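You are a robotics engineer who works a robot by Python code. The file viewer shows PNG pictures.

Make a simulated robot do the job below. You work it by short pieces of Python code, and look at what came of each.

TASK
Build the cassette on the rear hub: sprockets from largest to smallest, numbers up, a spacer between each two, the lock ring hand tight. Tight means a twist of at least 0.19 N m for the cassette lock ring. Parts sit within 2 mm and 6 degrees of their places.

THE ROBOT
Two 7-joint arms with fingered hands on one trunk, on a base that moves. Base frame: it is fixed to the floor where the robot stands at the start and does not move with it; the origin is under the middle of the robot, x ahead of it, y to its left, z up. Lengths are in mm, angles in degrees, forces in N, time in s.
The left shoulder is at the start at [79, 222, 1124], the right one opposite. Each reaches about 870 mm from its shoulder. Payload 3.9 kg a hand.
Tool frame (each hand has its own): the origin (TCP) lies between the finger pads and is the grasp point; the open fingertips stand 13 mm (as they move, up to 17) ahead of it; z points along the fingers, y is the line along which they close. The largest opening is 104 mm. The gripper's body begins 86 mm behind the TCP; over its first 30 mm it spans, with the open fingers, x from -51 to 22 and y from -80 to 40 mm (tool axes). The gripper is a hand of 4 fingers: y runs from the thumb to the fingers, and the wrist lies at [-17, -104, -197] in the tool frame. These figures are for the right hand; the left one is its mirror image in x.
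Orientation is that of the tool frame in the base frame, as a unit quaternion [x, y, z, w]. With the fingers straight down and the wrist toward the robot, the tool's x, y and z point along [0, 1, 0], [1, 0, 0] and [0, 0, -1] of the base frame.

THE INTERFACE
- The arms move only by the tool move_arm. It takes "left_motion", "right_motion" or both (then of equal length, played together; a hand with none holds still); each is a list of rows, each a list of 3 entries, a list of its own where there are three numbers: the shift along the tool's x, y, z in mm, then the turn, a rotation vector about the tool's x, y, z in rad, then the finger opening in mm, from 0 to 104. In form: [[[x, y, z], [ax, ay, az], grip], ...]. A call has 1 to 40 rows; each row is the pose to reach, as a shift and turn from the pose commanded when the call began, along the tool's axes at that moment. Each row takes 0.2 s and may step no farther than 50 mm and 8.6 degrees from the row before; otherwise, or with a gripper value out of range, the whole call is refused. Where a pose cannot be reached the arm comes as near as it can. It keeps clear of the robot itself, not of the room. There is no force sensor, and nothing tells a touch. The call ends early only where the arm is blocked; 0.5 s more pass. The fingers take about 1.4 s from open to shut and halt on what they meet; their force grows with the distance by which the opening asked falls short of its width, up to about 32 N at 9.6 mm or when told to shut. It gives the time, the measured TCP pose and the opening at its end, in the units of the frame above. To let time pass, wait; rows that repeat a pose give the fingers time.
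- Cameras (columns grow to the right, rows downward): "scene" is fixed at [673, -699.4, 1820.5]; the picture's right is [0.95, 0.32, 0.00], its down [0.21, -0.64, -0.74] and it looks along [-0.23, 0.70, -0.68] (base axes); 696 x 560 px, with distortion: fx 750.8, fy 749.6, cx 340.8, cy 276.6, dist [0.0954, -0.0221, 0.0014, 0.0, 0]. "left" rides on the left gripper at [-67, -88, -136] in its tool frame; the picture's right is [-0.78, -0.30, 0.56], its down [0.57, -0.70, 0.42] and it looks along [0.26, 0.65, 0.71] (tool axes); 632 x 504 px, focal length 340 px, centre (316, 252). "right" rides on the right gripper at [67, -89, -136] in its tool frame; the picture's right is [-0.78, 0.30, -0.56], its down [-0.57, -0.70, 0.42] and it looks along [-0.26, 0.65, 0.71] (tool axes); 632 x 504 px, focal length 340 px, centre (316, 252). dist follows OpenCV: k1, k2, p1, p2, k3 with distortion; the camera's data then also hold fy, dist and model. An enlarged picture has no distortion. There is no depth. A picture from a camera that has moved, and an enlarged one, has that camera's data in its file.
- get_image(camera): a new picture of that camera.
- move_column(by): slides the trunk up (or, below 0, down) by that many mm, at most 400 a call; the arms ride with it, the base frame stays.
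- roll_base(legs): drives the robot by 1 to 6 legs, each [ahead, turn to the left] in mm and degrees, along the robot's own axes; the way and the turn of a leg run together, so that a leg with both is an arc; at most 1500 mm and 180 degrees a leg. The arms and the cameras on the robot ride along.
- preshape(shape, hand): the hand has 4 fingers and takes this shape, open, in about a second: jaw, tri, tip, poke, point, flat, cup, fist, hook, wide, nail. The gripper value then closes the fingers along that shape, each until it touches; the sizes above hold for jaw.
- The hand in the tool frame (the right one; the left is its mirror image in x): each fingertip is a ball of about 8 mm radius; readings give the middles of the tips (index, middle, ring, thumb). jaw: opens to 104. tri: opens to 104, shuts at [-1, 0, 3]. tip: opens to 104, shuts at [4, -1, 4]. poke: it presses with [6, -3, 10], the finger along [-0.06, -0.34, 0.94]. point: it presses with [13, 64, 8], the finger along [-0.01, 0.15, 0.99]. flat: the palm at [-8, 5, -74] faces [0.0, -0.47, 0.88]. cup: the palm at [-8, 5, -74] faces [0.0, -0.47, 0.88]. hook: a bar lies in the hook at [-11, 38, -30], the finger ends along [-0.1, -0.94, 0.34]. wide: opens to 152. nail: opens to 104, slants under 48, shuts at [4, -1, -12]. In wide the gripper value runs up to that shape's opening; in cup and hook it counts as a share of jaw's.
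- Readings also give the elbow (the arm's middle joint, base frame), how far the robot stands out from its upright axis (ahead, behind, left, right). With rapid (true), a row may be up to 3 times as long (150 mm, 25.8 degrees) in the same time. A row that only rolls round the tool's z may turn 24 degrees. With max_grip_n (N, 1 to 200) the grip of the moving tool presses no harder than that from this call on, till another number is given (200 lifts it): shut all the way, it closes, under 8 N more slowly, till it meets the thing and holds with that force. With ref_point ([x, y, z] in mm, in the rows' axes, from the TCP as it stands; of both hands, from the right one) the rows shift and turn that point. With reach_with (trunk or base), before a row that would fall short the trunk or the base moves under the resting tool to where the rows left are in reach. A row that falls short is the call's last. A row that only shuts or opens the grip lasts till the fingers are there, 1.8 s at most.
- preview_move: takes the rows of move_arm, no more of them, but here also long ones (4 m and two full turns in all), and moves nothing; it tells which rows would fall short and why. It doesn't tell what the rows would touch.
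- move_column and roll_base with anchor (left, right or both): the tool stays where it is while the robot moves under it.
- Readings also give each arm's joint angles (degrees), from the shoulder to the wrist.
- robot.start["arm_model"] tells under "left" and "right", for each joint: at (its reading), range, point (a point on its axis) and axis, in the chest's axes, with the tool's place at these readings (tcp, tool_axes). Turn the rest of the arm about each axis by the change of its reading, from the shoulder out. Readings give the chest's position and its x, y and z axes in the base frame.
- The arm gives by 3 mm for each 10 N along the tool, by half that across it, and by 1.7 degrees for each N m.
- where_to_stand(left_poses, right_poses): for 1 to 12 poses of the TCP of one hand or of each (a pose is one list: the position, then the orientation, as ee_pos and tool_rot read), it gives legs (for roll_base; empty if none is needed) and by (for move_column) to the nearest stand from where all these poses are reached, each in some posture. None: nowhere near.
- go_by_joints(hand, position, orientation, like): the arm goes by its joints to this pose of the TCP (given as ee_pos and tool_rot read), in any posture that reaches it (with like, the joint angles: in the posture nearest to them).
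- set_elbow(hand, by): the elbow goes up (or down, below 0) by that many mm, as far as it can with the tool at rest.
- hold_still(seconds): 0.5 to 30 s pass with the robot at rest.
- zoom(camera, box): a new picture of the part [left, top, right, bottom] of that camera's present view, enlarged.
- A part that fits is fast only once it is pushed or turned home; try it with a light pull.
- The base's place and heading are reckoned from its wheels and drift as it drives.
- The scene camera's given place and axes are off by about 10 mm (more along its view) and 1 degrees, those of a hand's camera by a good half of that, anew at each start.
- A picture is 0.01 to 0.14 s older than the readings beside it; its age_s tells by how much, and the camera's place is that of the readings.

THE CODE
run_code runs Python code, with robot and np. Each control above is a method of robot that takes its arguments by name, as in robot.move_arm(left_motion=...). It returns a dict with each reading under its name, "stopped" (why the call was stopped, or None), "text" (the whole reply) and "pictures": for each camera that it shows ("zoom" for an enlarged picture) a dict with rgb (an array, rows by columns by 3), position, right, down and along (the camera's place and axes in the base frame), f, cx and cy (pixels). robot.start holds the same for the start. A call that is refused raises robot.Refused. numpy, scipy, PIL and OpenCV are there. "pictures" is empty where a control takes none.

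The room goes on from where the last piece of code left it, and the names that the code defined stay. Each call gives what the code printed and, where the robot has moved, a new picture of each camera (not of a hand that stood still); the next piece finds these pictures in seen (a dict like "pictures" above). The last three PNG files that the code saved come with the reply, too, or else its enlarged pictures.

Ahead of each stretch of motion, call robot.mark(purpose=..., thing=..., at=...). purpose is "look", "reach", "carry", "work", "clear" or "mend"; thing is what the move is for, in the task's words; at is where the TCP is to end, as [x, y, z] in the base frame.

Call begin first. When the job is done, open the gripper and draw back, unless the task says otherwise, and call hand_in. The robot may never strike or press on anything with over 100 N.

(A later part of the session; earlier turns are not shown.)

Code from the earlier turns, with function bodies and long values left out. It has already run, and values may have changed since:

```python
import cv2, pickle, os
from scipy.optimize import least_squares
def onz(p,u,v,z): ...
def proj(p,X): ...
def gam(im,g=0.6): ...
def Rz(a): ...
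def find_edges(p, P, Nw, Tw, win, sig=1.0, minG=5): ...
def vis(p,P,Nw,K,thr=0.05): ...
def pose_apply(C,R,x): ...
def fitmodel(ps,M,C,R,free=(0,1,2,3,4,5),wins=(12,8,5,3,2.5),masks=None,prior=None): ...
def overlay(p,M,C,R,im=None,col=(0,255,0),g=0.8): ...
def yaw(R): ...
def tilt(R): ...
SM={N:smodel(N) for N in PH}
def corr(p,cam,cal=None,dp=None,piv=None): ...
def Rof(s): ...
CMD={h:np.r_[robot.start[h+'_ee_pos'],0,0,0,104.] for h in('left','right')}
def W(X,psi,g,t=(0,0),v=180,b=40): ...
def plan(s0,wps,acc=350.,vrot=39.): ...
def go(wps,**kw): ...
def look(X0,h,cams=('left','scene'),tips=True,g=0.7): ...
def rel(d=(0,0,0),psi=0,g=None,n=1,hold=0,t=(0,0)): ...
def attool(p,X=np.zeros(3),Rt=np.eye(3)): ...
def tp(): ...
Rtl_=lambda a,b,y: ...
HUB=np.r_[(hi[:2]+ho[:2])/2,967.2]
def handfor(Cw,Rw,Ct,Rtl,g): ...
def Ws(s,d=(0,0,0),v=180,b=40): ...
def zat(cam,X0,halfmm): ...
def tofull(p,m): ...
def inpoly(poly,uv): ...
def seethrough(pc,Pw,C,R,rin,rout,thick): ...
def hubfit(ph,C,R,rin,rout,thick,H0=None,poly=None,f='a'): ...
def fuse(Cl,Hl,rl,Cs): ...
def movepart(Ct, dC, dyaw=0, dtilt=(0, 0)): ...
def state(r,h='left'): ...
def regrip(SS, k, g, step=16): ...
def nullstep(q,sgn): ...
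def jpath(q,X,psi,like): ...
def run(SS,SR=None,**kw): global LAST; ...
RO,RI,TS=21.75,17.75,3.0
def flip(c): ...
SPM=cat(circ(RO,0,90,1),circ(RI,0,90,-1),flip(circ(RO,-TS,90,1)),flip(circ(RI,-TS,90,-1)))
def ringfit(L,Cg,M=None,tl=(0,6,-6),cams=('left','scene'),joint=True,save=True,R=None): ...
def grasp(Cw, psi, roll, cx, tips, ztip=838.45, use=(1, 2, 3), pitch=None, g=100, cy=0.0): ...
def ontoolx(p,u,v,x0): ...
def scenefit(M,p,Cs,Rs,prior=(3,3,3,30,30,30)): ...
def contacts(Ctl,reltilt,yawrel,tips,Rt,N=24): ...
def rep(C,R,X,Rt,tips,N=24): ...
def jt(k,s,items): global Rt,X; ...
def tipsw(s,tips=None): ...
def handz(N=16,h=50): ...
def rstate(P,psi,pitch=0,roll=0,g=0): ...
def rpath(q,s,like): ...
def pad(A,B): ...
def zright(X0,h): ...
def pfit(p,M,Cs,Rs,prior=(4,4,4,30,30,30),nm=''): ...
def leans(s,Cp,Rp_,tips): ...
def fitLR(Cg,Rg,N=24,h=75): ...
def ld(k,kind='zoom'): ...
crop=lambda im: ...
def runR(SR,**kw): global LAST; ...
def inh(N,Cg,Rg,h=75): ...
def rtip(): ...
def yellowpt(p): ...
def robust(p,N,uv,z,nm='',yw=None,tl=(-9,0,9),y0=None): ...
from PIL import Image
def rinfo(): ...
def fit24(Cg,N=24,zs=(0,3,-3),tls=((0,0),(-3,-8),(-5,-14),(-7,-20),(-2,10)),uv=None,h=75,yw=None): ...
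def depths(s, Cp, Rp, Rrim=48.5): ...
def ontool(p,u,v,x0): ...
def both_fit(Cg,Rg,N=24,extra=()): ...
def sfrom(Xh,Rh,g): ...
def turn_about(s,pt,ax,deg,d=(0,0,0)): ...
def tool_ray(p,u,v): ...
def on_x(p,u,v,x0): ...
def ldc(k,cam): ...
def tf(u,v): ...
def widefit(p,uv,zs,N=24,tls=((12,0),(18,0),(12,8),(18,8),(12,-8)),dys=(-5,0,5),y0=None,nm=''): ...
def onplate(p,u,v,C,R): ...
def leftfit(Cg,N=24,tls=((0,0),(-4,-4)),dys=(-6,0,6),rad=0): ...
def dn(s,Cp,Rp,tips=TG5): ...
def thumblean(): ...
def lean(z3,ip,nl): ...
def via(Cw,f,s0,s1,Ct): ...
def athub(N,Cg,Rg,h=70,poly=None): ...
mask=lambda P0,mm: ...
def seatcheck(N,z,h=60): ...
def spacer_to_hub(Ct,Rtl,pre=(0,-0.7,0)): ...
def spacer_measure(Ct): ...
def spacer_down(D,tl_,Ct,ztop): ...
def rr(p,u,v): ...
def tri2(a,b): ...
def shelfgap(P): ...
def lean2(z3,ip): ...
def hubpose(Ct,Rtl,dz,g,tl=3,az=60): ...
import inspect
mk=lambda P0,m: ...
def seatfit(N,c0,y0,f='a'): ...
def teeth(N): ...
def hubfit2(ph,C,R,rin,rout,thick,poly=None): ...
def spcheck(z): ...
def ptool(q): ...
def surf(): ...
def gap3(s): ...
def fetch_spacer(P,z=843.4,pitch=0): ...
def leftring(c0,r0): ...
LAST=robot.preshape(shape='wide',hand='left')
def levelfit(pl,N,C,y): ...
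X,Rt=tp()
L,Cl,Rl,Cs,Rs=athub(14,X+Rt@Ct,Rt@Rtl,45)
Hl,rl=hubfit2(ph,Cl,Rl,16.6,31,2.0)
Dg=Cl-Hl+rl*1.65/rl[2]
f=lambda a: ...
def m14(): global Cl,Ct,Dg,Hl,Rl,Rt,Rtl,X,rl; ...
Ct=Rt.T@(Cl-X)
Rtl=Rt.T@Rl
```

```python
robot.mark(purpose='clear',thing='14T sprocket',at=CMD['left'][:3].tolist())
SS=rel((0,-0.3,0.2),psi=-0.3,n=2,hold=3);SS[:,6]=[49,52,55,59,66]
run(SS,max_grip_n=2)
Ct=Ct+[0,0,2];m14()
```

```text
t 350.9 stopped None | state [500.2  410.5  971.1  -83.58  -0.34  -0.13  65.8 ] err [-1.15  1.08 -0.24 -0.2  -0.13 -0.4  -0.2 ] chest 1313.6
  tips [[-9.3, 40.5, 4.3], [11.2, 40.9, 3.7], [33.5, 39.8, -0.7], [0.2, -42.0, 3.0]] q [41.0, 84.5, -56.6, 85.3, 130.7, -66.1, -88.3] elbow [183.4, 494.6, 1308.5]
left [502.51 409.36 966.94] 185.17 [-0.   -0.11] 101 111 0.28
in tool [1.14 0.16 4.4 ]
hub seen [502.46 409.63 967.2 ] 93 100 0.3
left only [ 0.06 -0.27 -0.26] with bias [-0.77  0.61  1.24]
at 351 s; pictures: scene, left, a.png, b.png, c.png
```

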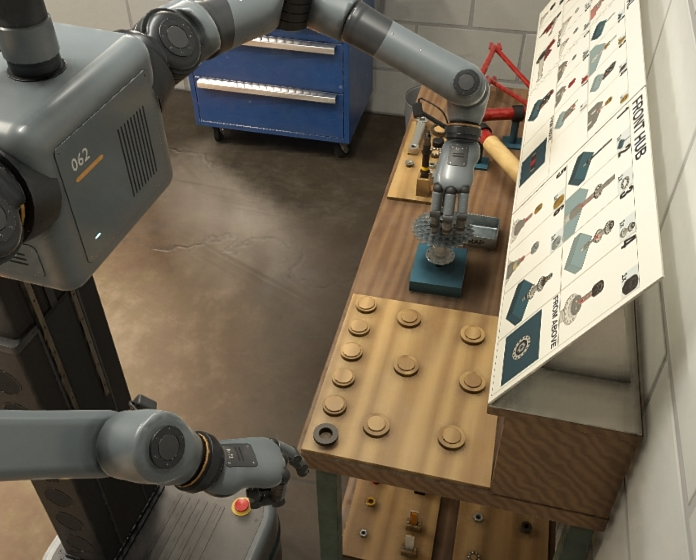

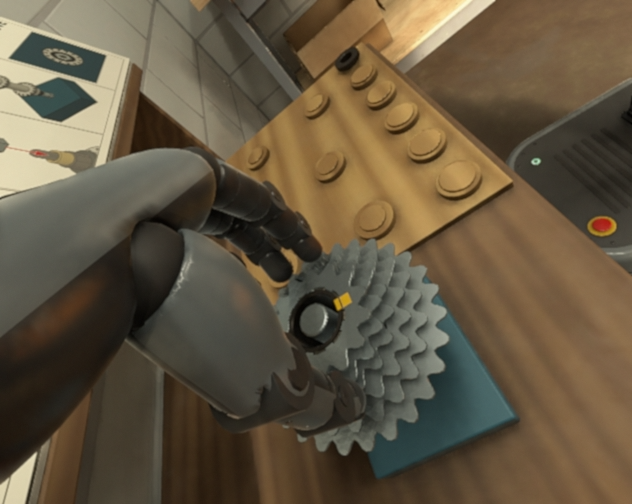

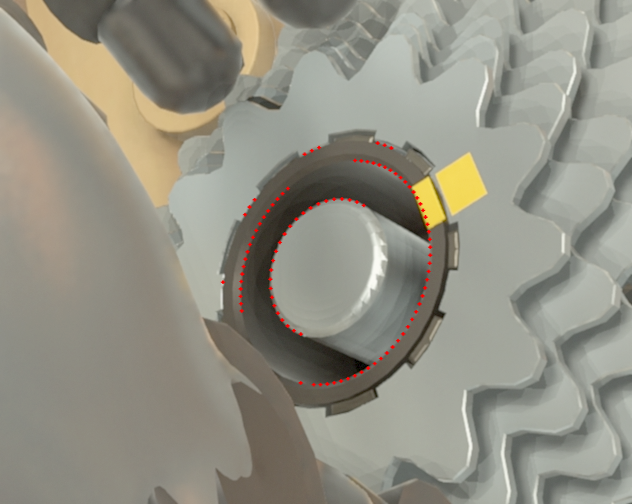

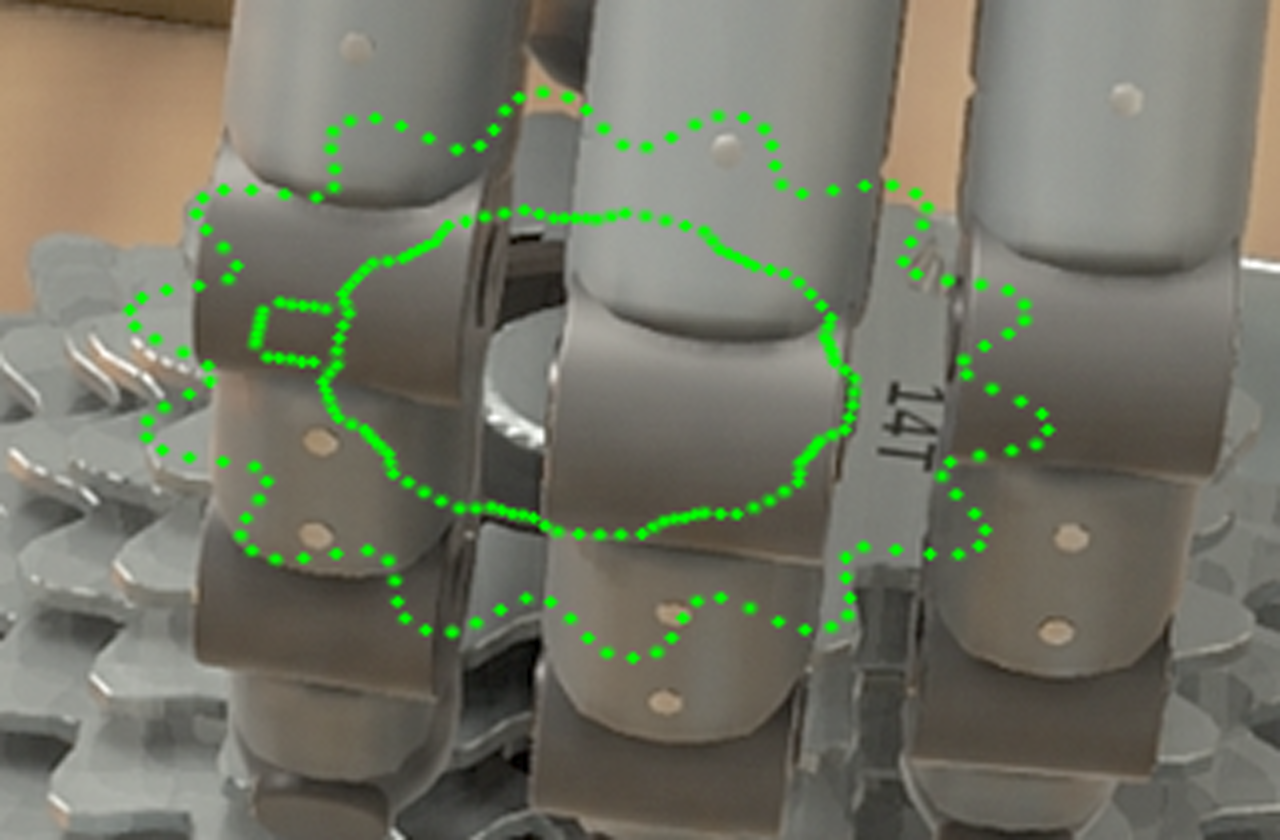

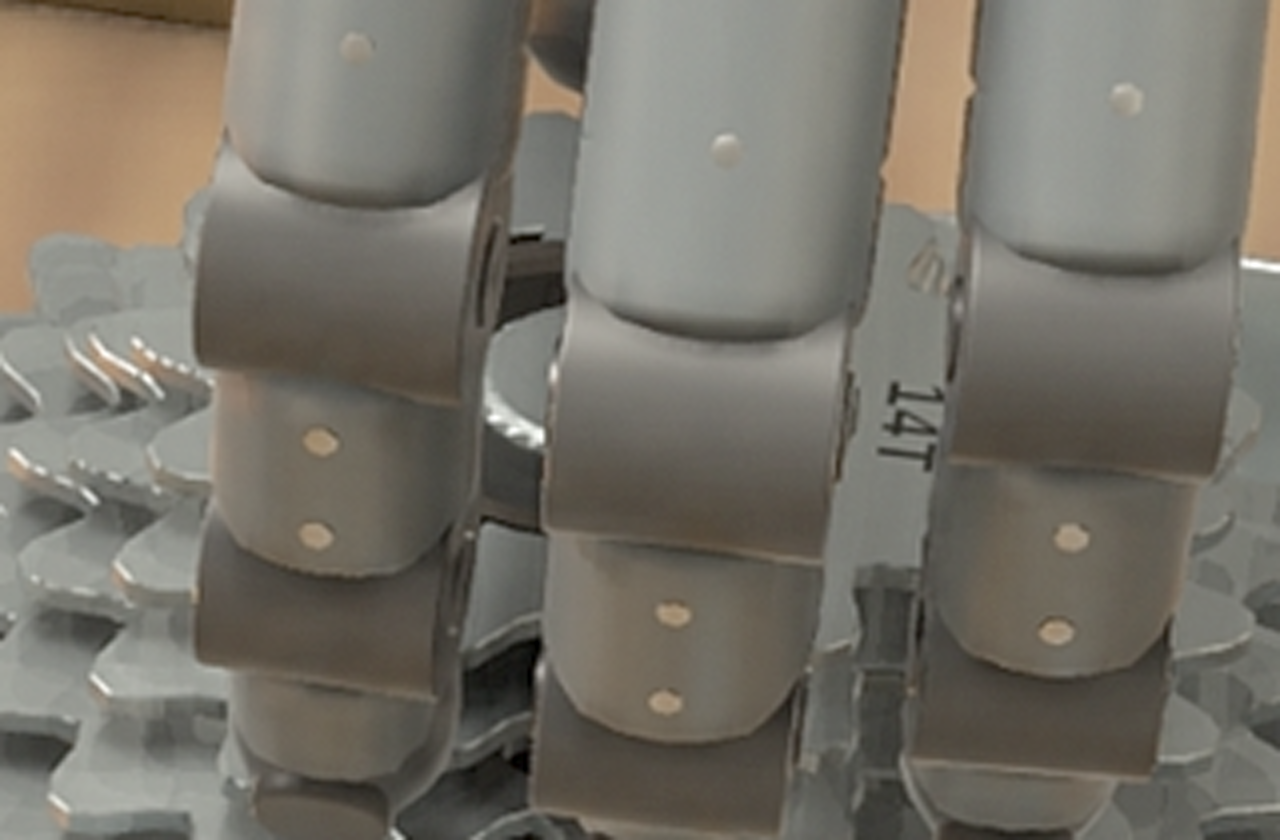

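```python
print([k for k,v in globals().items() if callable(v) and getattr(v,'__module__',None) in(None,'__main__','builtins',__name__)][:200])
print(RI,RO,TS,np.unique(np.c_[np.hypot(SPM[0][:,0],SPM[0][:,1]).round(1),SPM[0][:,2].round(1),SPM[2]],axis=0))
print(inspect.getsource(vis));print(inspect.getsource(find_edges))
p=zat('scene',np.array([417.5,-33.1,838]),25)
Image.fromarray(cv2.resize(gam(p['rgb'],0.55)[150:410,200:500],None,fx=4,fy=4,interpolation=cv2.INTER_CUBIC)).save('a.png')
```

```text
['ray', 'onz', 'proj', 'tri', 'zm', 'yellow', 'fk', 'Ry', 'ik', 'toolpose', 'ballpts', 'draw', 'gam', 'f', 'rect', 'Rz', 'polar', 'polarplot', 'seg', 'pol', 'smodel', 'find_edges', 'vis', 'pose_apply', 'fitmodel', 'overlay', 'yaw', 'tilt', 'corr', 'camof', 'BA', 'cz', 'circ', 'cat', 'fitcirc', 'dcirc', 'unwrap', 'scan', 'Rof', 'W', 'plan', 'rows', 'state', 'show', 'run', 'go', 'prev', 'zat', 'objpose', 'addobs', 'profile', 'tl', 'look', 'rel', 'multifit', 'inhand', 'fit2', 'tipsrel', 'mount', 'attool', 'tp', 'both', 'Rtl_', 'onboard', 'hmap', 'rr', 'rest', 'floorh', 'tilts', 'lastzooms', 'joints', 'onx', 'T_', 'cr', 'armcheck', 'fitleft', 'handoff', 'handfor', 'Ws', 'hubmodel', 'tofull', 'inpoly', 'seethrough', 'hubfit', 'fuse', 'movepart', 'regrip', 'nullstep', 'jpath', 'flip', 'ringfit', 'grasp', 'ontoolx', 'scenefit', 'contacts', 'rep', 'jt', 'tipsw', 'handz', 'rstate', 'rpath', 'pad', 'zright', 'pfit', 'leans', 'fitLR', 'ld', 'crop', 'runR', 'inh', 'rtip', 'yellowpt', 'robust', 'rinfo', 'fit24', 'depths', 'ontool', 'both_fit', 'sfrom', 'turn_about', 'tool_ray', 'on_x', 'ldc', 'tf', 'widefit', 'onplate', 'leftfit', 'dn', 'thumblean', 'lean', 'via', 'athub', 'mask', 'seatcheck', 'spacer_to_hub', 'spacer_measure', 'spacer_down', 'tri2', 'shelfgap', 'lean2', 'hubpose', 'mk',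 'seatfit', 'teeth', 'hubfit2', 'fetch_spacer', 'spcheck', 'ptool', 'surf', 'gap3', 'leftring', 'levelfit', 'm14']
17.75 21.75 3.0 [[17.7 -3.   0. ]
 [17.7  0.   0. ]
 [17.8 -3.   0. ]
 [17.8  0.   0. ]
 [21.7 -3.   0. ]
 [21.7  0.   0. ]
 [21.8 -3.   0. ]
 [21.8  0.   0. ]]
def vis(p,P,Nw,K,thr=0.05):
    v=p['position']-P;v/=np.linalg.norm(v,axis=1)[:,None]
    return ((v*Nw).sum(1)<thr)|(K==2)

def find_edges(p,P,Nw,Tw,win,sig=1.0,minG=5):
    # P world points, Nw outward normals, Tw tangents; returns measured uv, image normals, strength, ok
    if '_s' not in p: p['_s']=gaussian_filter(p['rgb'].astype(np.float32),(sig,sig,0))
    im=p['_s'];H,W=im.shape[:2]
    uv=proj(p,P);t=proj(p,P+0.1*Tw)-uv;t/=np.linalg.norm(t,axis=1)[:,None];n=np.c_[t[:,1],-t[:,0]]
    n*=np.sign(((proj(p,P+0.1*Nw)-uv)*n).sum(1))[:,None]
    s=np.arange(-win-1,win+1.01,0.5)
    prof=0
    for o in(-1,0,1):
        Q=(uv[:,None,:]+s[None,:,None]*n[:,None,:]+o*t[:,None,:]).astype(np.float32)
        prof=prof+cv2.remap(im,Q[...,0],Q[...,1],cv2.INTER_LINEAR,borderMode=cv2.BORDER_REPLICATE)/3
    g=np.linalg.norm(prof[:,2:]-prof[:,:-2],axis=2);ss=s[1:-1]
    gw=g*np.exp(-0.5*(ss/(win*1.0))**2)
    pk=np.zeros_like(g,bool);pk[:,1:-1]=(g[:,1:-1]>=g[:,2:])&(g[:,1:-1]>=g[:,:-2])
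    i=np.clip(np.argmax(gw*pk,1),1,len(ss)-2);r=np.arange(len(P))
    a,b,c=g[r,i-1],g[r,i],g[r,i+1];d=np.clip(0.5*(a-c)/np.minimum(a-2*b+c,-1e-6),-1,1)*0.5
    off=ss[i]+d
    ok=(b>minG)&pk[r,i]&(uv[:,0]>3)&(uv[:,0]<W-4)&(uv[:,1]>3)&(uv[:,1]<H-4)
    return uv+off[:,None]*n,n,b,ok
at 351 s; pictures: a.png
```

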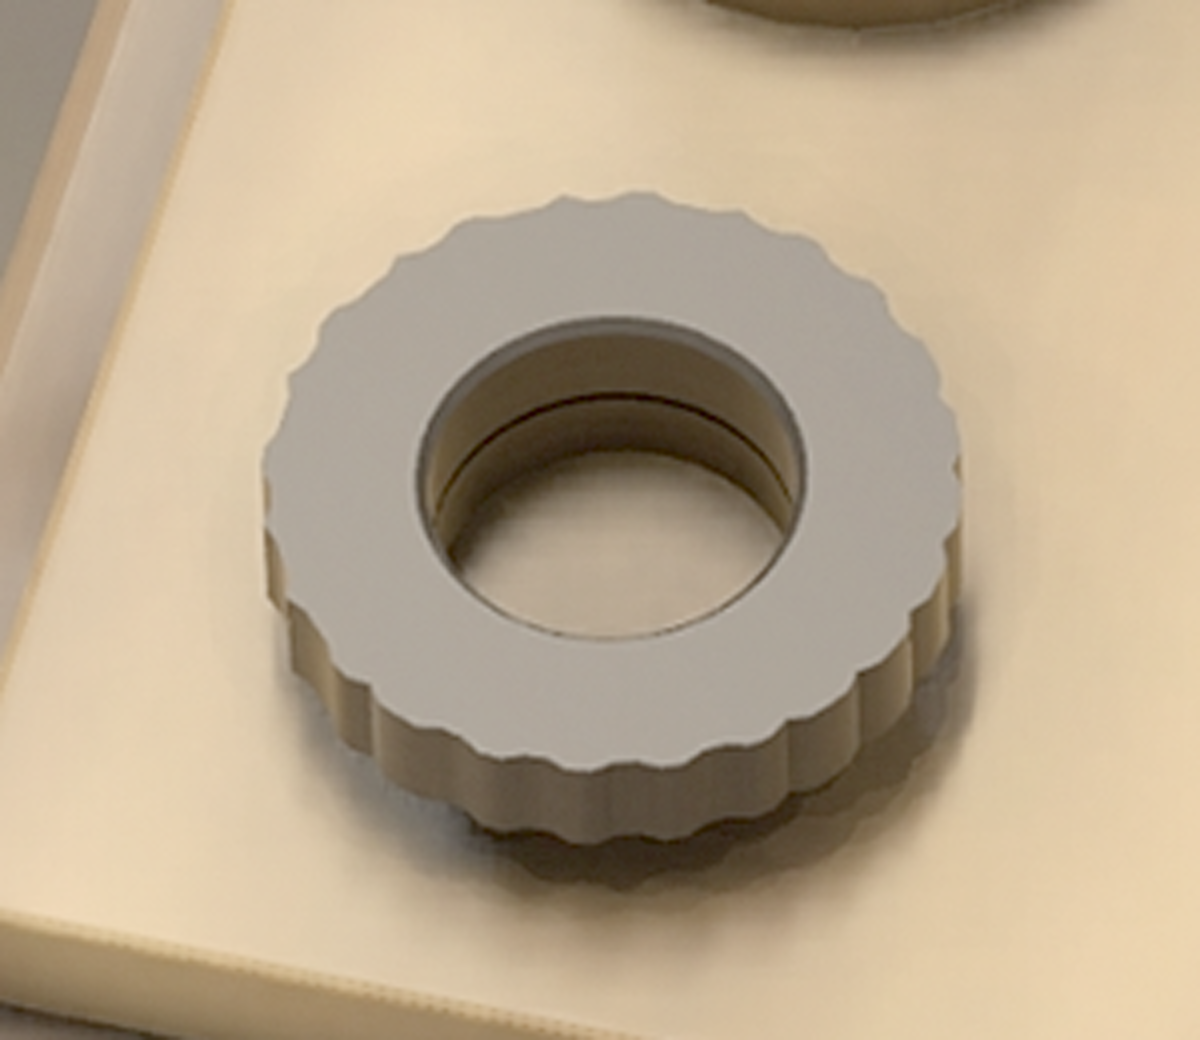

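```python
ps=corr(p,'scene');U=lambda x,y:(200+(x+.5)/4-.5,150+(y+.5)/4-.5)
b=onz(ps,*U(622,451),830.7)
from scipy.optimize import brentq
def zat_(x,y,P): 
    zs=np.linspace(825,855,601);d=[np.hypot(*(onz(ps,*U(x,y),z)-P)[:2]) for z in zs];return zs[int(np.argmin(d))]
zt=zat_(615,316,b);zj=zat_(618,397,b);print('top',zt,'joint',zj)
P=np.array([onz(ps,*U(*q),zt) for q in[(417,478),(807,472),(615,316),(610,640)]]);print(P.mean(0),np.hypot(*(P-P.mean(0))[:,:2].T))
Q=np.array([onz(ps,*U(*q),zt) for q in[(263,470),(962,480),(640,192),(575,771)]]);print(np.hypot(*(Q-P.mean(0))[:,:2].T));print('head bottom',zat_(580,845,Q[3]))
def circles(spec,n=48):
    P=[];N=[];K=[]
    for r,z,sgn,k in spec:
        a=np.arange(n)*2*np.pi/n;e=np.c_[np.cos(a),np.sin(a),0*a]
        P.append(e*r+[0,0,z]);N.append(e*sgn);K+=[k]*n
    return np.concatenate(P),np.concatenate(N),np.array(K)
print(SPM[1][[0,1]],SPM[0][[0,1]],len(SPM),[ (SPM[0][i].round(1),SPM[1][i].round(1)) for i in range(0,len(SPM[0]),max(1,len(SPM[0])//8))])
```

```text
top 843.6 joint 835.9
[418.25 -32.79 843.6 ] [11.13 11.1  11.11 11.24]
[19.93 19.93 19.86 20.16]
head bottom 836.5
[[1.   0.   0.  ]
 [1.   0.07 0.  ]] [[21.75  0.    0.  ]
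 [21.7   1.52  0.  ]] 3 [(array([21.8,  0. ,  0. ]), array([1., 0., 0.])), (array([-21.8,   0. ,   0. ]), array([-1.,  0.,  0.])), (array([17.8,  0. ,  0. ]), array([-1., -0., -0.])), (array([-17.8,   0. ,   0. ]), array([ 1., -0., -0.])), (array([21.8,  0. , -3. ]), array([-1., -0., -0.])), (array([-21.8,   0. ,  -3. ]), array([ 1., -0., -0.])), (array([17.8,  0. , -3. ]), array([1., 0., 0.])), (array([-17.8,   0. ,  -3. ]), array([-1.,  0.,  0.]))]
at 351 s; pictures: none, as the robot has not moved
```

```python
LM=circles([(19.65,0,1,0),(11.15,0,-1,2),(19.65,-7.4,-1,0)],72)
CL,_,i=fitmodel([ps],LM,np.array([418.25,-32.8,843.6]),np.eye(3),free=(0,1),wins=(8,5,3));print(CL,i['inl'],i['n'],i['med'])
T38=np.array([[-9.0,26.0,4.2],[10.8,25.5,4.1],[30.6,20.4,1.0],[0.1,-27.8,3.1]])
sg=grasp(CL,10,0.0,0.7,T38,ztip=838.3,use=(0,1,3),g=56,cy=-0.3,pitch=0.5);print(sg)
s0=CMD['left'].copy();sa=s0.copy();sa[2]=1003;sa[3]+=4
wp=[Ws(sa,v=110,b=14),W([470,320,997],-48,66,v=190,b=40),Ws(sg,(4,20,65),v=210,b=40),Ws(sg,(0,0,20),v=130,b=10),Ws(sg,v=55)]
SS=plan(s0,wp);SS[:,6]=66;SS=regrip(SS,6,56);SS=np.r_[SS,SS[-1:]];print(len(SS),min(gap3(s) for s in SS))
robot.mark(purpose='reach',thing='lock ring',at=sg[:3].tolist())
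run(SS)
seatcheck(14,967.4)
a=zat('left',CL,36);X,Rt=tp();pl=corr(attool(a,X,Rt),'left')
c,_,i=fitmodel([pl],LM,CL.copy(),np.eye(3),free=(0,1),wins=(20,14,9,6,4));print('hand offset',CL-c,'in tool',Rt.T@(c-X),i['inl'],i['n'],i['med'])
Image.fromarray(overlay(pl,LM,c,np.eye(3),g=0.6)).save('a.png')
```

```text
[418.21 -32.84 843.6 ] 131 145 0.4
pitch 0.5 tips z [838.3  838.4  841.45 838.93] r [28.1 27.7 36.3 27.5]
[418.65 -33.58 842.27  10.     0.09  -0.49  56.  ]
20 58
t 355.2 stopped None | state [418.1  -33.   841.3    9.98   0.12  -0.4   56.2 ] err [-0.55  0.58 -0.97 -0.02  0.03  0.1   0.2 ] chest 1313.6
  tips [[-9.3, 36.2, 3.5], [10.5, 37.0, 3.9], [33.2, 36.4, -0.6], [0.2, -36.0, 3.0]] q [25.5, 22.0, -79.1, 101.3, -9.0, -86.8, 96.4] elbow [207.9, 295.3, 1064.6]
14 seat [501.95 408.88 967.48] yaw 185.5 tilt [0.27 0.15] 132 135 0.37
hand offset [0.42 0.79 0.  ] in tool [ 0.09 -0.84 -1.33] 76 109 0.75
at 355 s; pictures: scene, left, b.png, a.png
```

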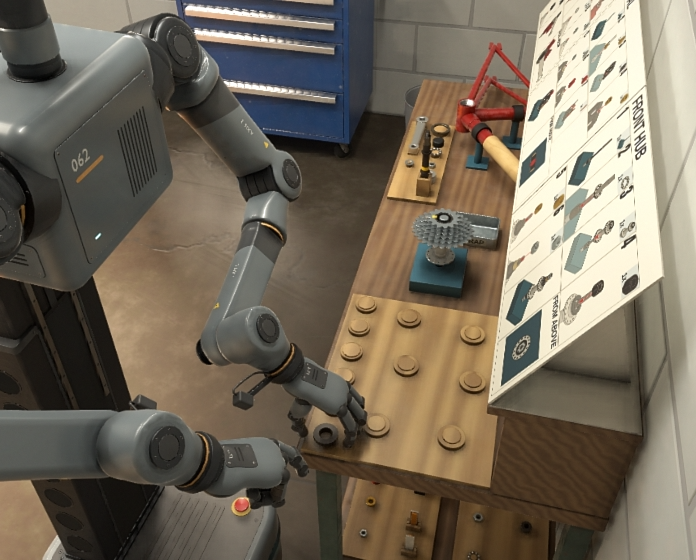

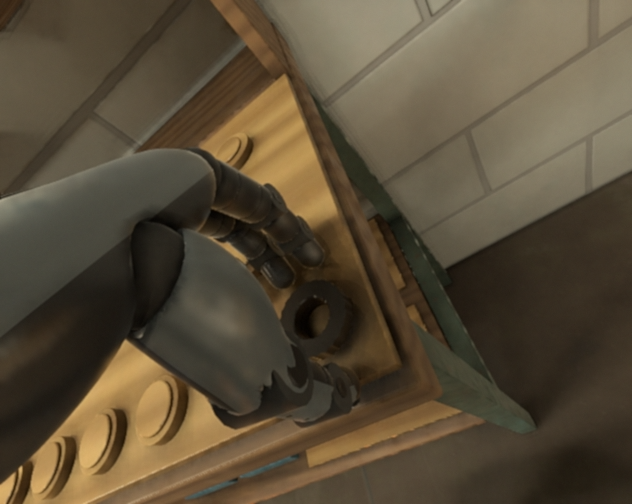

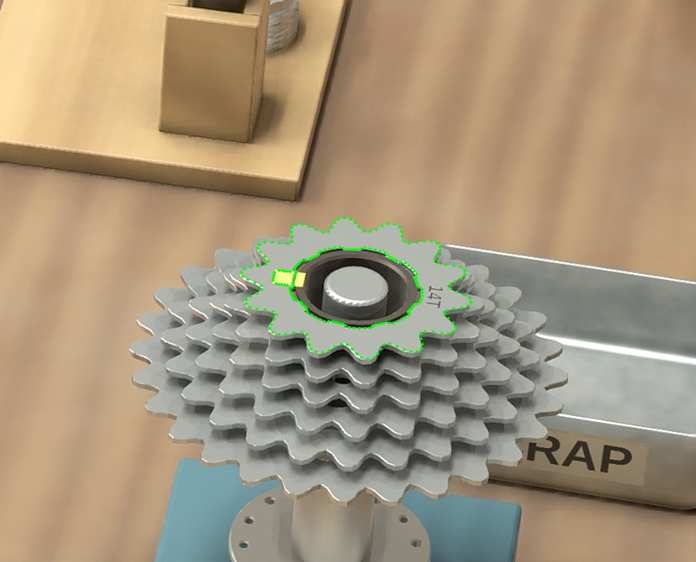

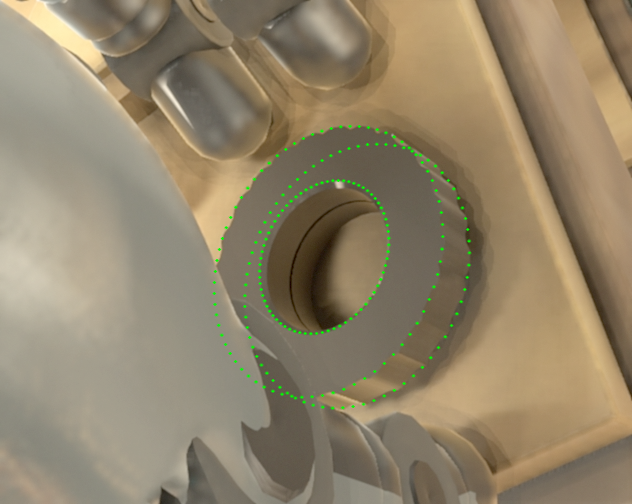

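```python
run(rel(g=28,n=1),max_grip_n=7)
robot.mark(purpose='carry',thing='lock ring',at=(HUB+[0,0,12]).tolist())
go([Ws(CMD['left'],(0,0,10),v=40)])
def lockfit(Cg,save=True):
    X,Rt=tp();L=look(Cg,34,('left','scene'),tips=False)
    pl=corr(attool(L['left'],X,Rt),'left');ps=corr(L['scene'],'scene');res=[]
    for p_,fr in((pl,(0,1,2,3,4)),(ps,(0,1,3,4))):
        best=None
        for d in[(0,0,0),(0,0,1.5),(0,0,-1.5),(1.5,0,0),(-1.5,0,0),(0,1.5,0),(0,-1.5,0)]:
            c,r_,i=fitmodel([p_],LM,np.array(Cg,float)+d,np.eye(3),free=fr,wins=(14,9,6,4,3))
            if best is None or i['inl']>best[2]['inl']: best=(c,r_,i)
        c,r_,i=best;print(c,tilt(r_),i['inl'],i['n'],i['med']);res.append((c,r_))
    (Cl,Rl),(Cs,Rs)=res
    Image.fromarray(overlay(pl,LM,Cl,Rl,g=0.6)).save('a.png');Image.fromarray(overlay(ps,LM,Cs,Rs,g=0.6)).save('b.png')
    rl=Cl-pl['position'];rl/=np.linalg.norm(rl);rs=Cs-ps['position'];rs/=np.linalg.norm(rs)
    x=np.linalg.lstsq(np.c_[rl,-rs],Cs-Cl,rcond=None)[0];C=Cl+x[0]*rl
    print('fused',C,Cs+x[1]*rs,'in tool',Rt.T@(C-X),'depth',dn(CMD['left'],C,Rs,LAST['left_fingertips']))
    return C,Cl,Rl,Cs,Rs,L
C,Cl,Rl,Cs,Rs,L=lockfit(CL+[0,0,10])
```

```text
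t 356.3 stopped None | state [418.1  -33.2  841.8    9.82   0.12  -0.4   34.1 ] err [-0.55  0.38 -0.47 -0.18  0.03  0.1   6.1 ] chest 1313.6
  tips [[-8.9, 24.0, 4.2], [11.2, 24.7, 4.0], [30.1, 20.4, -0.3], [-0.2, -25.5, 3.5]] q [25.5, 22.1, -79.1, 101.4, -9.0, -86.8, 96.4] elbow [207.9, 295.3, 1064.6]
t 357.0 stopped None | state [417.9  -34.7  851.4    9.82   0.12  -0.4   32.7 ] err [-0.75 -1.12 -0.87 -0.18  0.03  0.1   4.7 ] chest 1313.6
  tips [[-8.8, 23.0, 4.4], [11.2, 24.7, 4.0], [31.0, 18.0, -0.5], [1.4, -25.4, 3.3]] q [25.5, 22.2, -78.5, 103.1, -8.8, -88.2, 95.6] elbow [209.3, 295.7, 1065.3]
[420.47 -30.77 848.61] [-3.18  4.39] 62 89 0.74
[417.72 -32.2  852.1 ] [-0.64  2.63] 121 126 0.42
fused [417.98 -33.37 852.96] [418.02 -32.97 853.22] in tool [ 0.32 -0.62 -0.69] depth [5.4, 4.0, -1.4, 4.1]
at 357 s; pictures: scene, left, a.png, b.png
```

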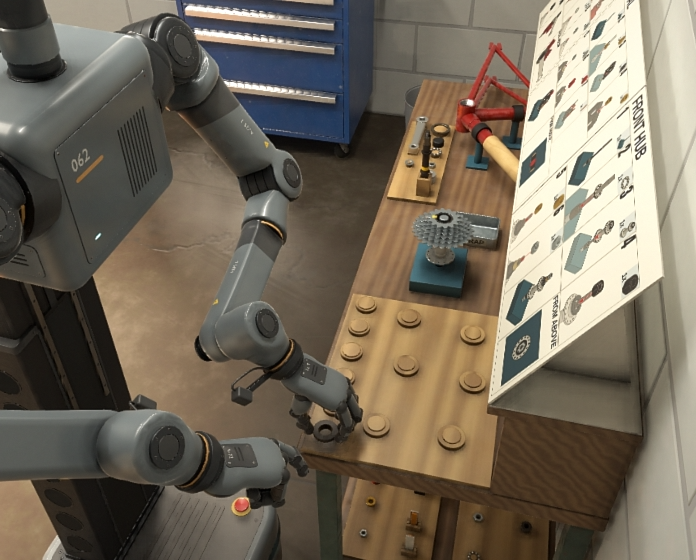

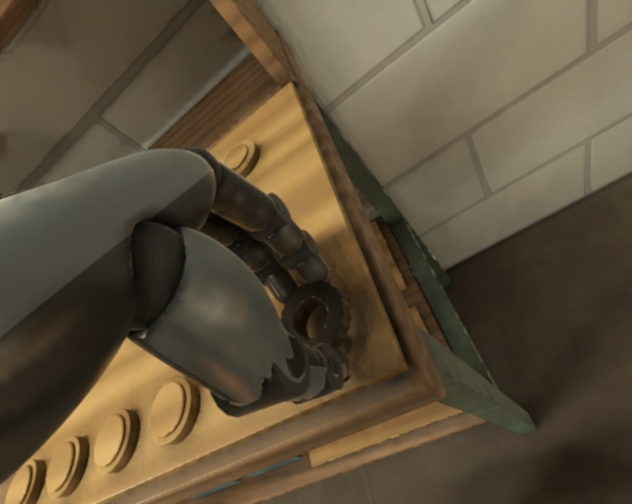

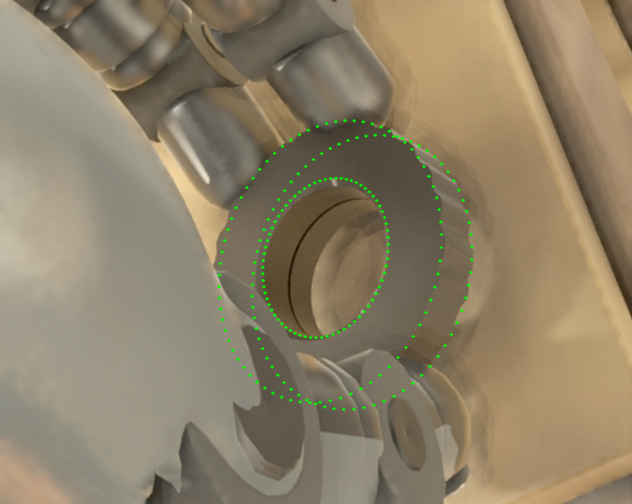

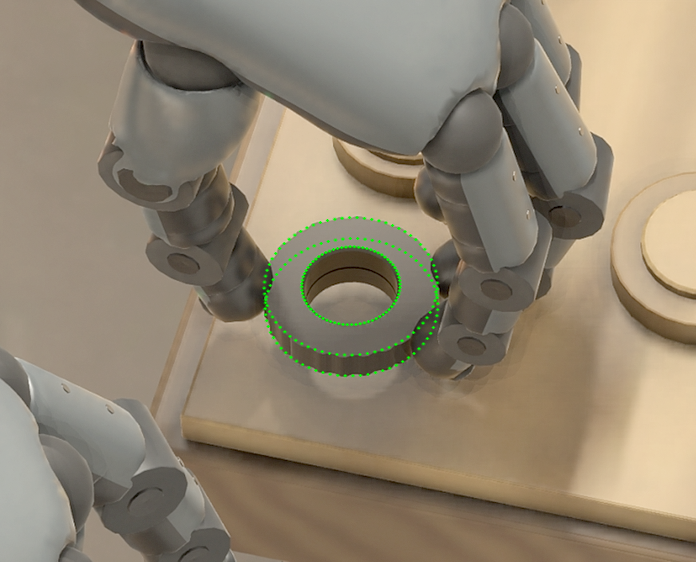

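```python
X,Rt=tp();Ct=Rt.T@(C-X);Rtl=Rt.T@Rtl_(-0.7,2.8,0)
sh=handfor(HUB+[0,0,17.0],Rz(38),Ct,Rtl,28);s0=CMD['left'].copy();print(sh)
wp=[Ws(s0,(1,8,26),v=110,b=18),dict(s=via([470,300,998],0.72,s0,sh,Ct),v=200,b=40),Ws(sh,(0,0,14),v=150,b=9),Ws(sh,v=45)]
SS=plan(s0,wp,acc=330);print(len(SS),min(gap3(s) for s in SS))
robot.mark(purpose='carry',thing='lock ring',at=sh[:3].tolist());run(SS)
X,Rt=tp();C,Cl,Rl,Cs,Rs,L=lockfit(X+Rt@Ct)
```

```text
[502.58 409.15 983.5   47.81   2.11   2.03  28.  ]
17 48
t 360.8 stopped None | state [502.8  408.9  983.1   47.65   2.17   2.11  31.1 ] err [ 0.22 -0.25 -0.4  -0.15  0.06  0.08  3.1 ] chest 1310.0
  tips [[-8.8, 23.0, 4.4], [11.2, 24.1, 4.6], [31.0, 18.0, -0.5], [1.4, -25.4, 3.3]] q [4.6, 69.8, -26.2, 119.9, 24.2, -84.3, 89.7] elbow [111.8, 489.0, 1203.5]
[501.73 411.82 980.64] [-2.57  0.71] 72 102 0.8
[499.58 409.44 984.2 ] [3.8  2.64] 84 102 0.55
fused [501.39 404.75 988.71] [500.41 404.2  988.18] in tool [-1.81 -4.03 -5.33] depth [7.7, 7.2, 1.9, 10.2]
at 361 s; pictures: scene, left, a.png, b.png
```

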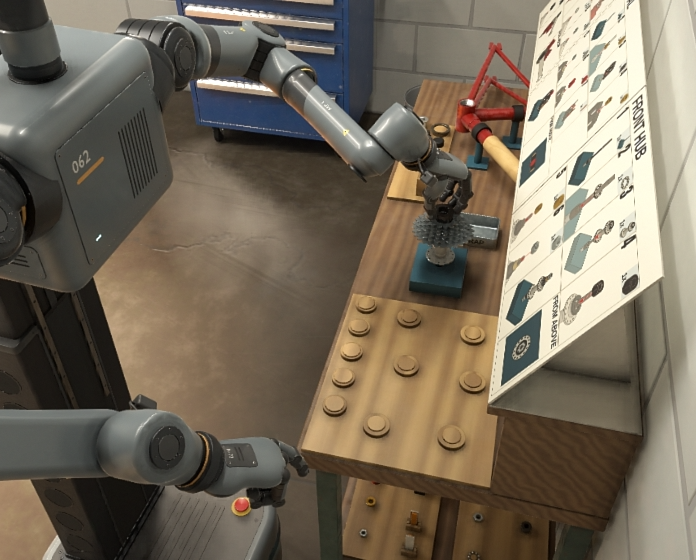

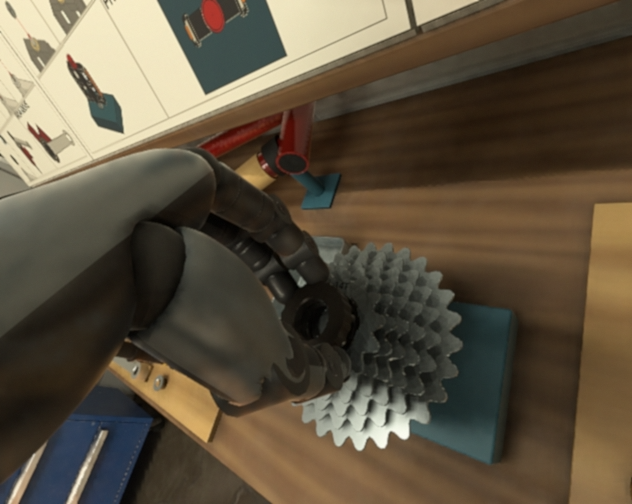

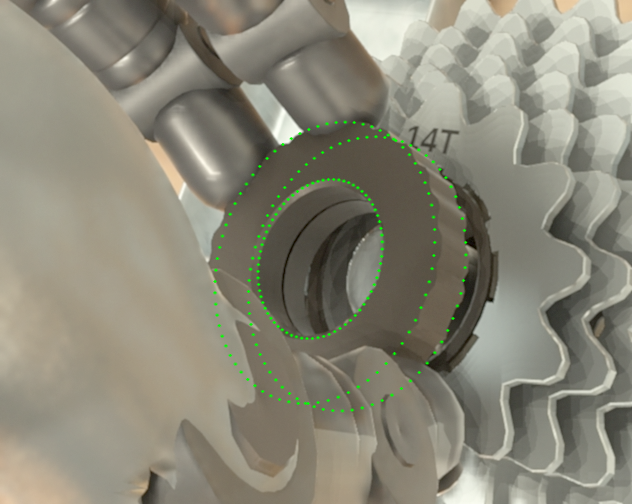

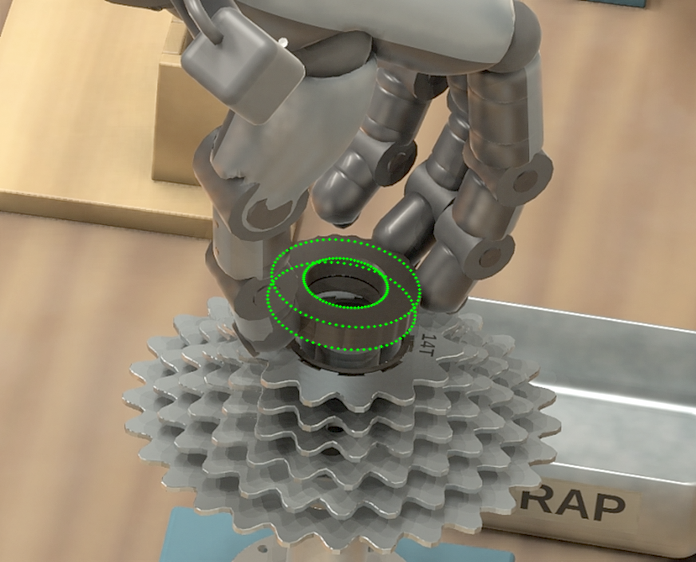

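```python
pz=zat('scene',HUB+[0,0,10],20);ps=corr(pz,'scene')
f2=lambda a:cv2.resize(a[170:400,210:490],None,fx=4,fy=4,interpolation=cv2.INTER_CUBIC)
Image.fromarray(f2(gam(pz['rgb'],0.45))).save('a.png')
pl=corr(attool(L['left'],X,Rt),'left')
Image.fromarray(cv2.resize(gam(L['left']['rgb'],0.5),None,fx=2,fy=2,interpolation=cv2.INTER_CUBIC)).save('b.png')
c14,r14,i=levelfit(pl,14,np.r_[503.2,407.1,967.45],185.4);print(c14,yaw(r14),i['inl'],i['n'],i['med'])
Image.fromarray(overlay(pl,SM[14],c14,r14,g=0.6)).save('c.png')
```

```text
[503.23 409.74 965.65] 185.84366101358344 52 67 0.6
at 361 s; pictures: a.png, b.png, c.png
```

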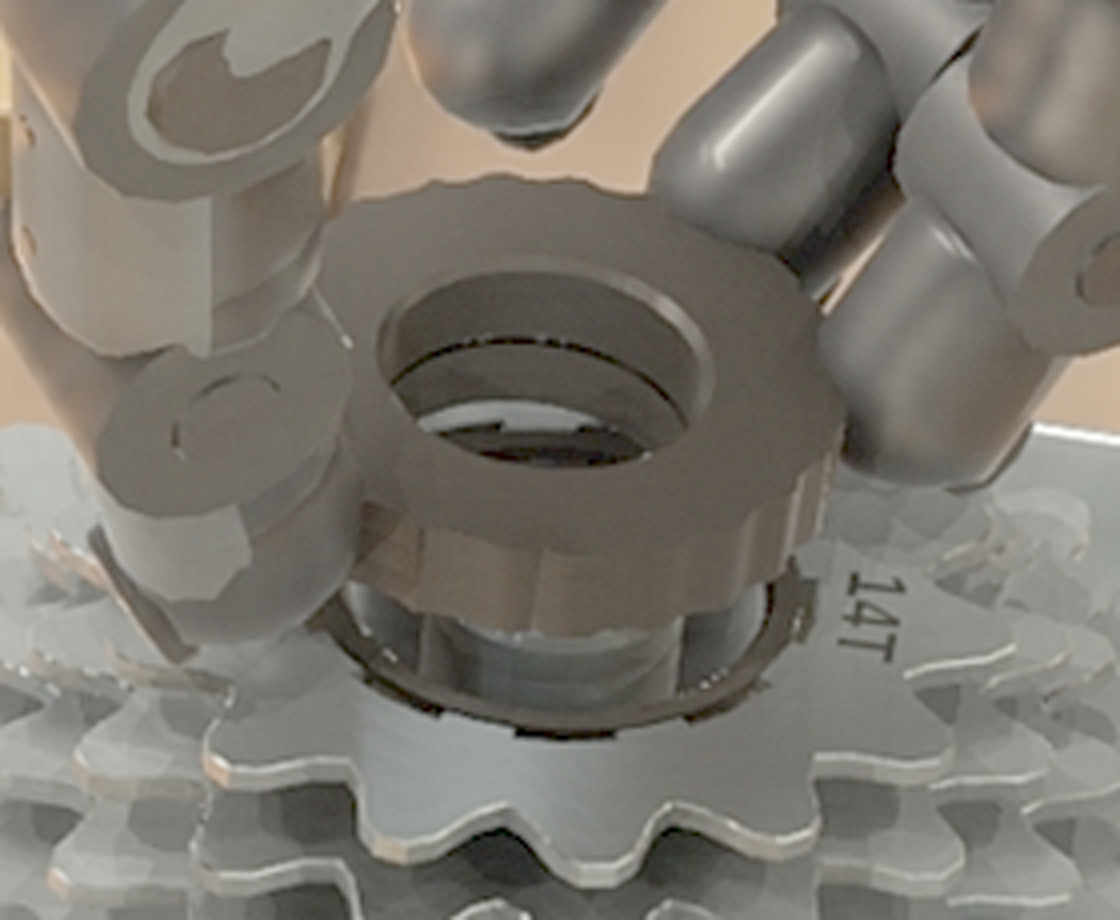

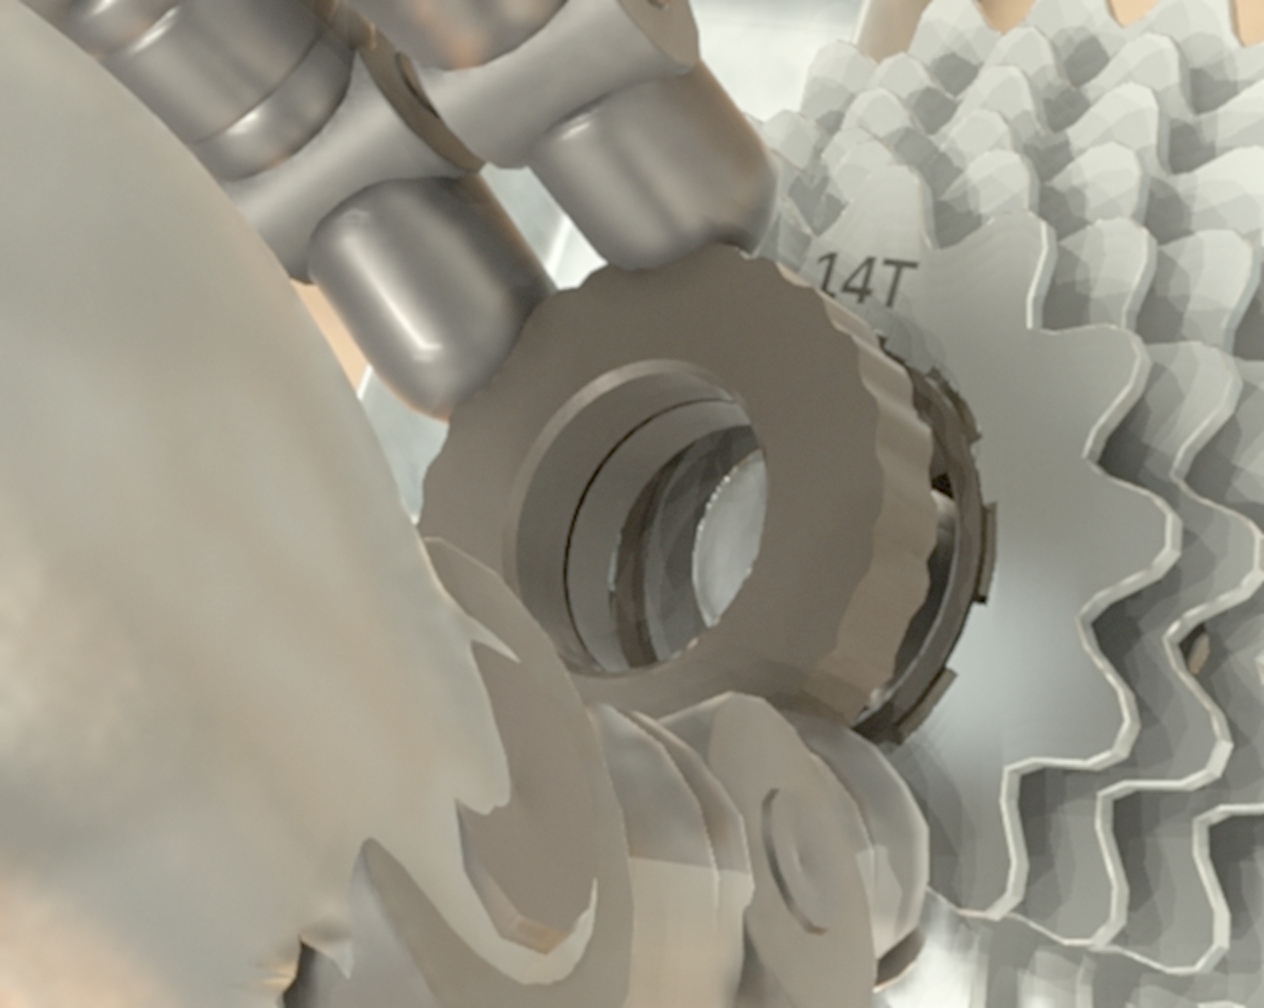

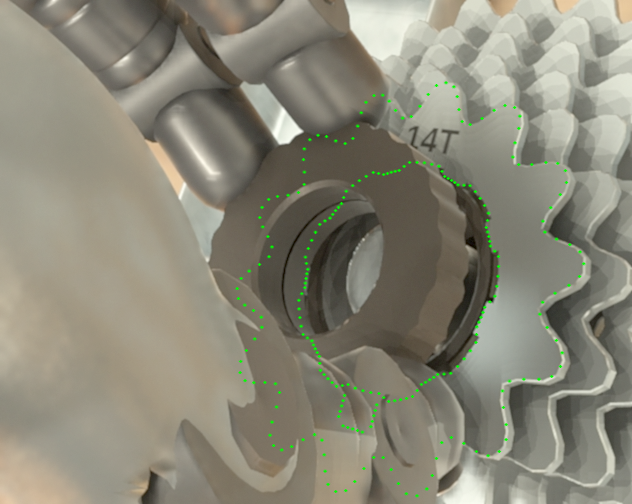

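```python
def cfit(views,C0,free=(0,1,2,3,4),R0=np.eye(3)):
    a=np.linspace(0,2*np.pi,1440);e=np.c_[np.cos(a),np.sin(a),0*a];free=list(free)
    def res(y):
        x=np.zeros(6);x[free]=y;c,r=pose_apply(np.array(C0,float),R0,x);out=[]
        for p_,items in views:
            for (rr_,z),pts in items:
                uv=proj(p_,c+(e*rr_+[0,0,z])@r.T)
                for q in pts:
                    k=int(np.argmin(((uv[:-1]-q)**2).sum(1)));t=uv[k+1]-uv[k];t/=np.linalg.norm(t);out.append((q[0]-uv[k,0])*t[1]-(q[1]-uv[k,1])*t[0])
        return np.array(out)
    s=least_squares(res,np.zeros(len(free)),x_scale=np.array([1,1,1,.02,.02,.02])[free],diff_step=None);x=np.zeros(6);x[free]=s.x
    c,r=pose_apply(np.array(C0,float),R0,x);print(c,tilt(r),'rms',np.sqrt((s.fun**2).mean()).round(2));return c,r
Us=lambda Q:[np.array([210+(x+.5)/4-.5,170+(y+.5)/4-.5]) for x,y in Q];Ul=lambda Q:[np.array([(x+.5)/2-.5,(y+.5)/2-.5]) for x,y in Q]
VS=(ps,[((11.15,0),Us([(377,350),(714,372),(545,257),(560,466)])),((10.5,-7),Us([(520,340),(650,383),(410,372)])),((10.5,-12),Us([(510,402),(425,420),(600,428)])),((19.8,0),Us([(570,553),(515,177)])),((19.8,-7),Us([(570,636)]))])
VL=(pl,[((11.15,0),Ul([(660,360),(503,560),(600,675),(766,470),(557,415),(720,620),(735,395)])),((10.5,-7),Ul([(567,570),(610,457),(720,401)])),((10.5,-12),Ul([(610,590),(640,490),(740,427)])),((19.7,0),Ul([(878,440),(700,250),(440,450),(870,600),(560,292)])),((19.7,-7),Ul([(933,480),(910,630)]))])
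cl,rl_=cfit([VL],[502,409,983]);cs,rs_=cfit([VS],[501,409,983.2],free=(0,1,3,4))
print('left rel 14T',cl-c14,'in tool',Rt.T@(cl-X),'scene rel hub',cs-HUB)
Hl,_,i=fitmodel([pl],SM[14],np.r_[503.2,408.1,967.45],Rz(185.5),free=(0,1),wins=(10,6,4,3));print(Hl,i['inl'])
print(fuse(cl,Hl-[0,0,0.25],(Hl-pl['position'])/np.linalg.norm(Hl-pl['position']),cs))
```

```text
[501.47 411.07 981.58] [ 1.84 -2.66] rms 1.52
[499.47 411.46 983.2 ] [ 2.52 -0.97] rms 0.62
left rel 14T [-1.76  1.32 15.93] in tool [2.   0.66 2.02] scene rel hub [-2.49  2.58 16.  ]
[503.02 408.54 967.45] 50
offset: left only [-1.55  2.53 14.38] fused [-1.76 -0.84 18.74] [-1.93 -0.92 18.66]
[-1.84 -0.88 18.7 ]
at 361 s; pictures: none, as the robot has not moved
```

```python
Ct=np.array([1.2,-0.3,0.3]);s0=CMD['left'].copy();c0=s0[:3]+Rof(s0)@Ct
s1=s0.copy();s1[3]=20;s1[4:6]=0;s1[:3]=c0+[2.1,-1.2,-2.3]-Rof(s1)@Ct;print(s1)
go([Ws(s1,v=20)])
X,Rt=tp();Cg=X+Rt@Ct;print(Cg)
LM=circles([(19.7,0,1,0),(11.15,0,-1,2),(19.7,-7.0,-1,0)],72)
pz=zat('scene',HUB+[0,0,10],20);ps=corr(pz,'scene');Image.fromarray(f2(gam(pz['rgb'],0.45))).save('a.png')
a=zat('left',Cg,34);pl=corr(attool(a,X,Rt),'left')
Image.fromarray(cv2.resize(gam(a['rgb'],0.5),None,fx=2,fy=2,interpolation=cv2.INTER_CUBIC)).save('b.png')
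```

```text
[504.27 407.52 981.26  20.     0.     0.    28.  ]
t 362.1 stopped None | state [505.2  407.6  980.3   19.79   0.16   0.03  31.7 ] err [ 0.93  0.08 -0.96 -0.21  0.16  0.03  3.7 ] chest 1313.3
  tips [[-8.8, 23.0, 4.4], [11.2, 24.1, 4.6], [31.0, 18.0, -0.5], [0.2, -24.9, 2.7]] q [-6.8, 80.0, -19.5, 121.0, 31.1, -55.3, 69.6] elbow [77.5, 506.0, 1249.3]
[503.58 408.55 980.96]
at 362 s; pictures: scene, left, a.png, b.png
```

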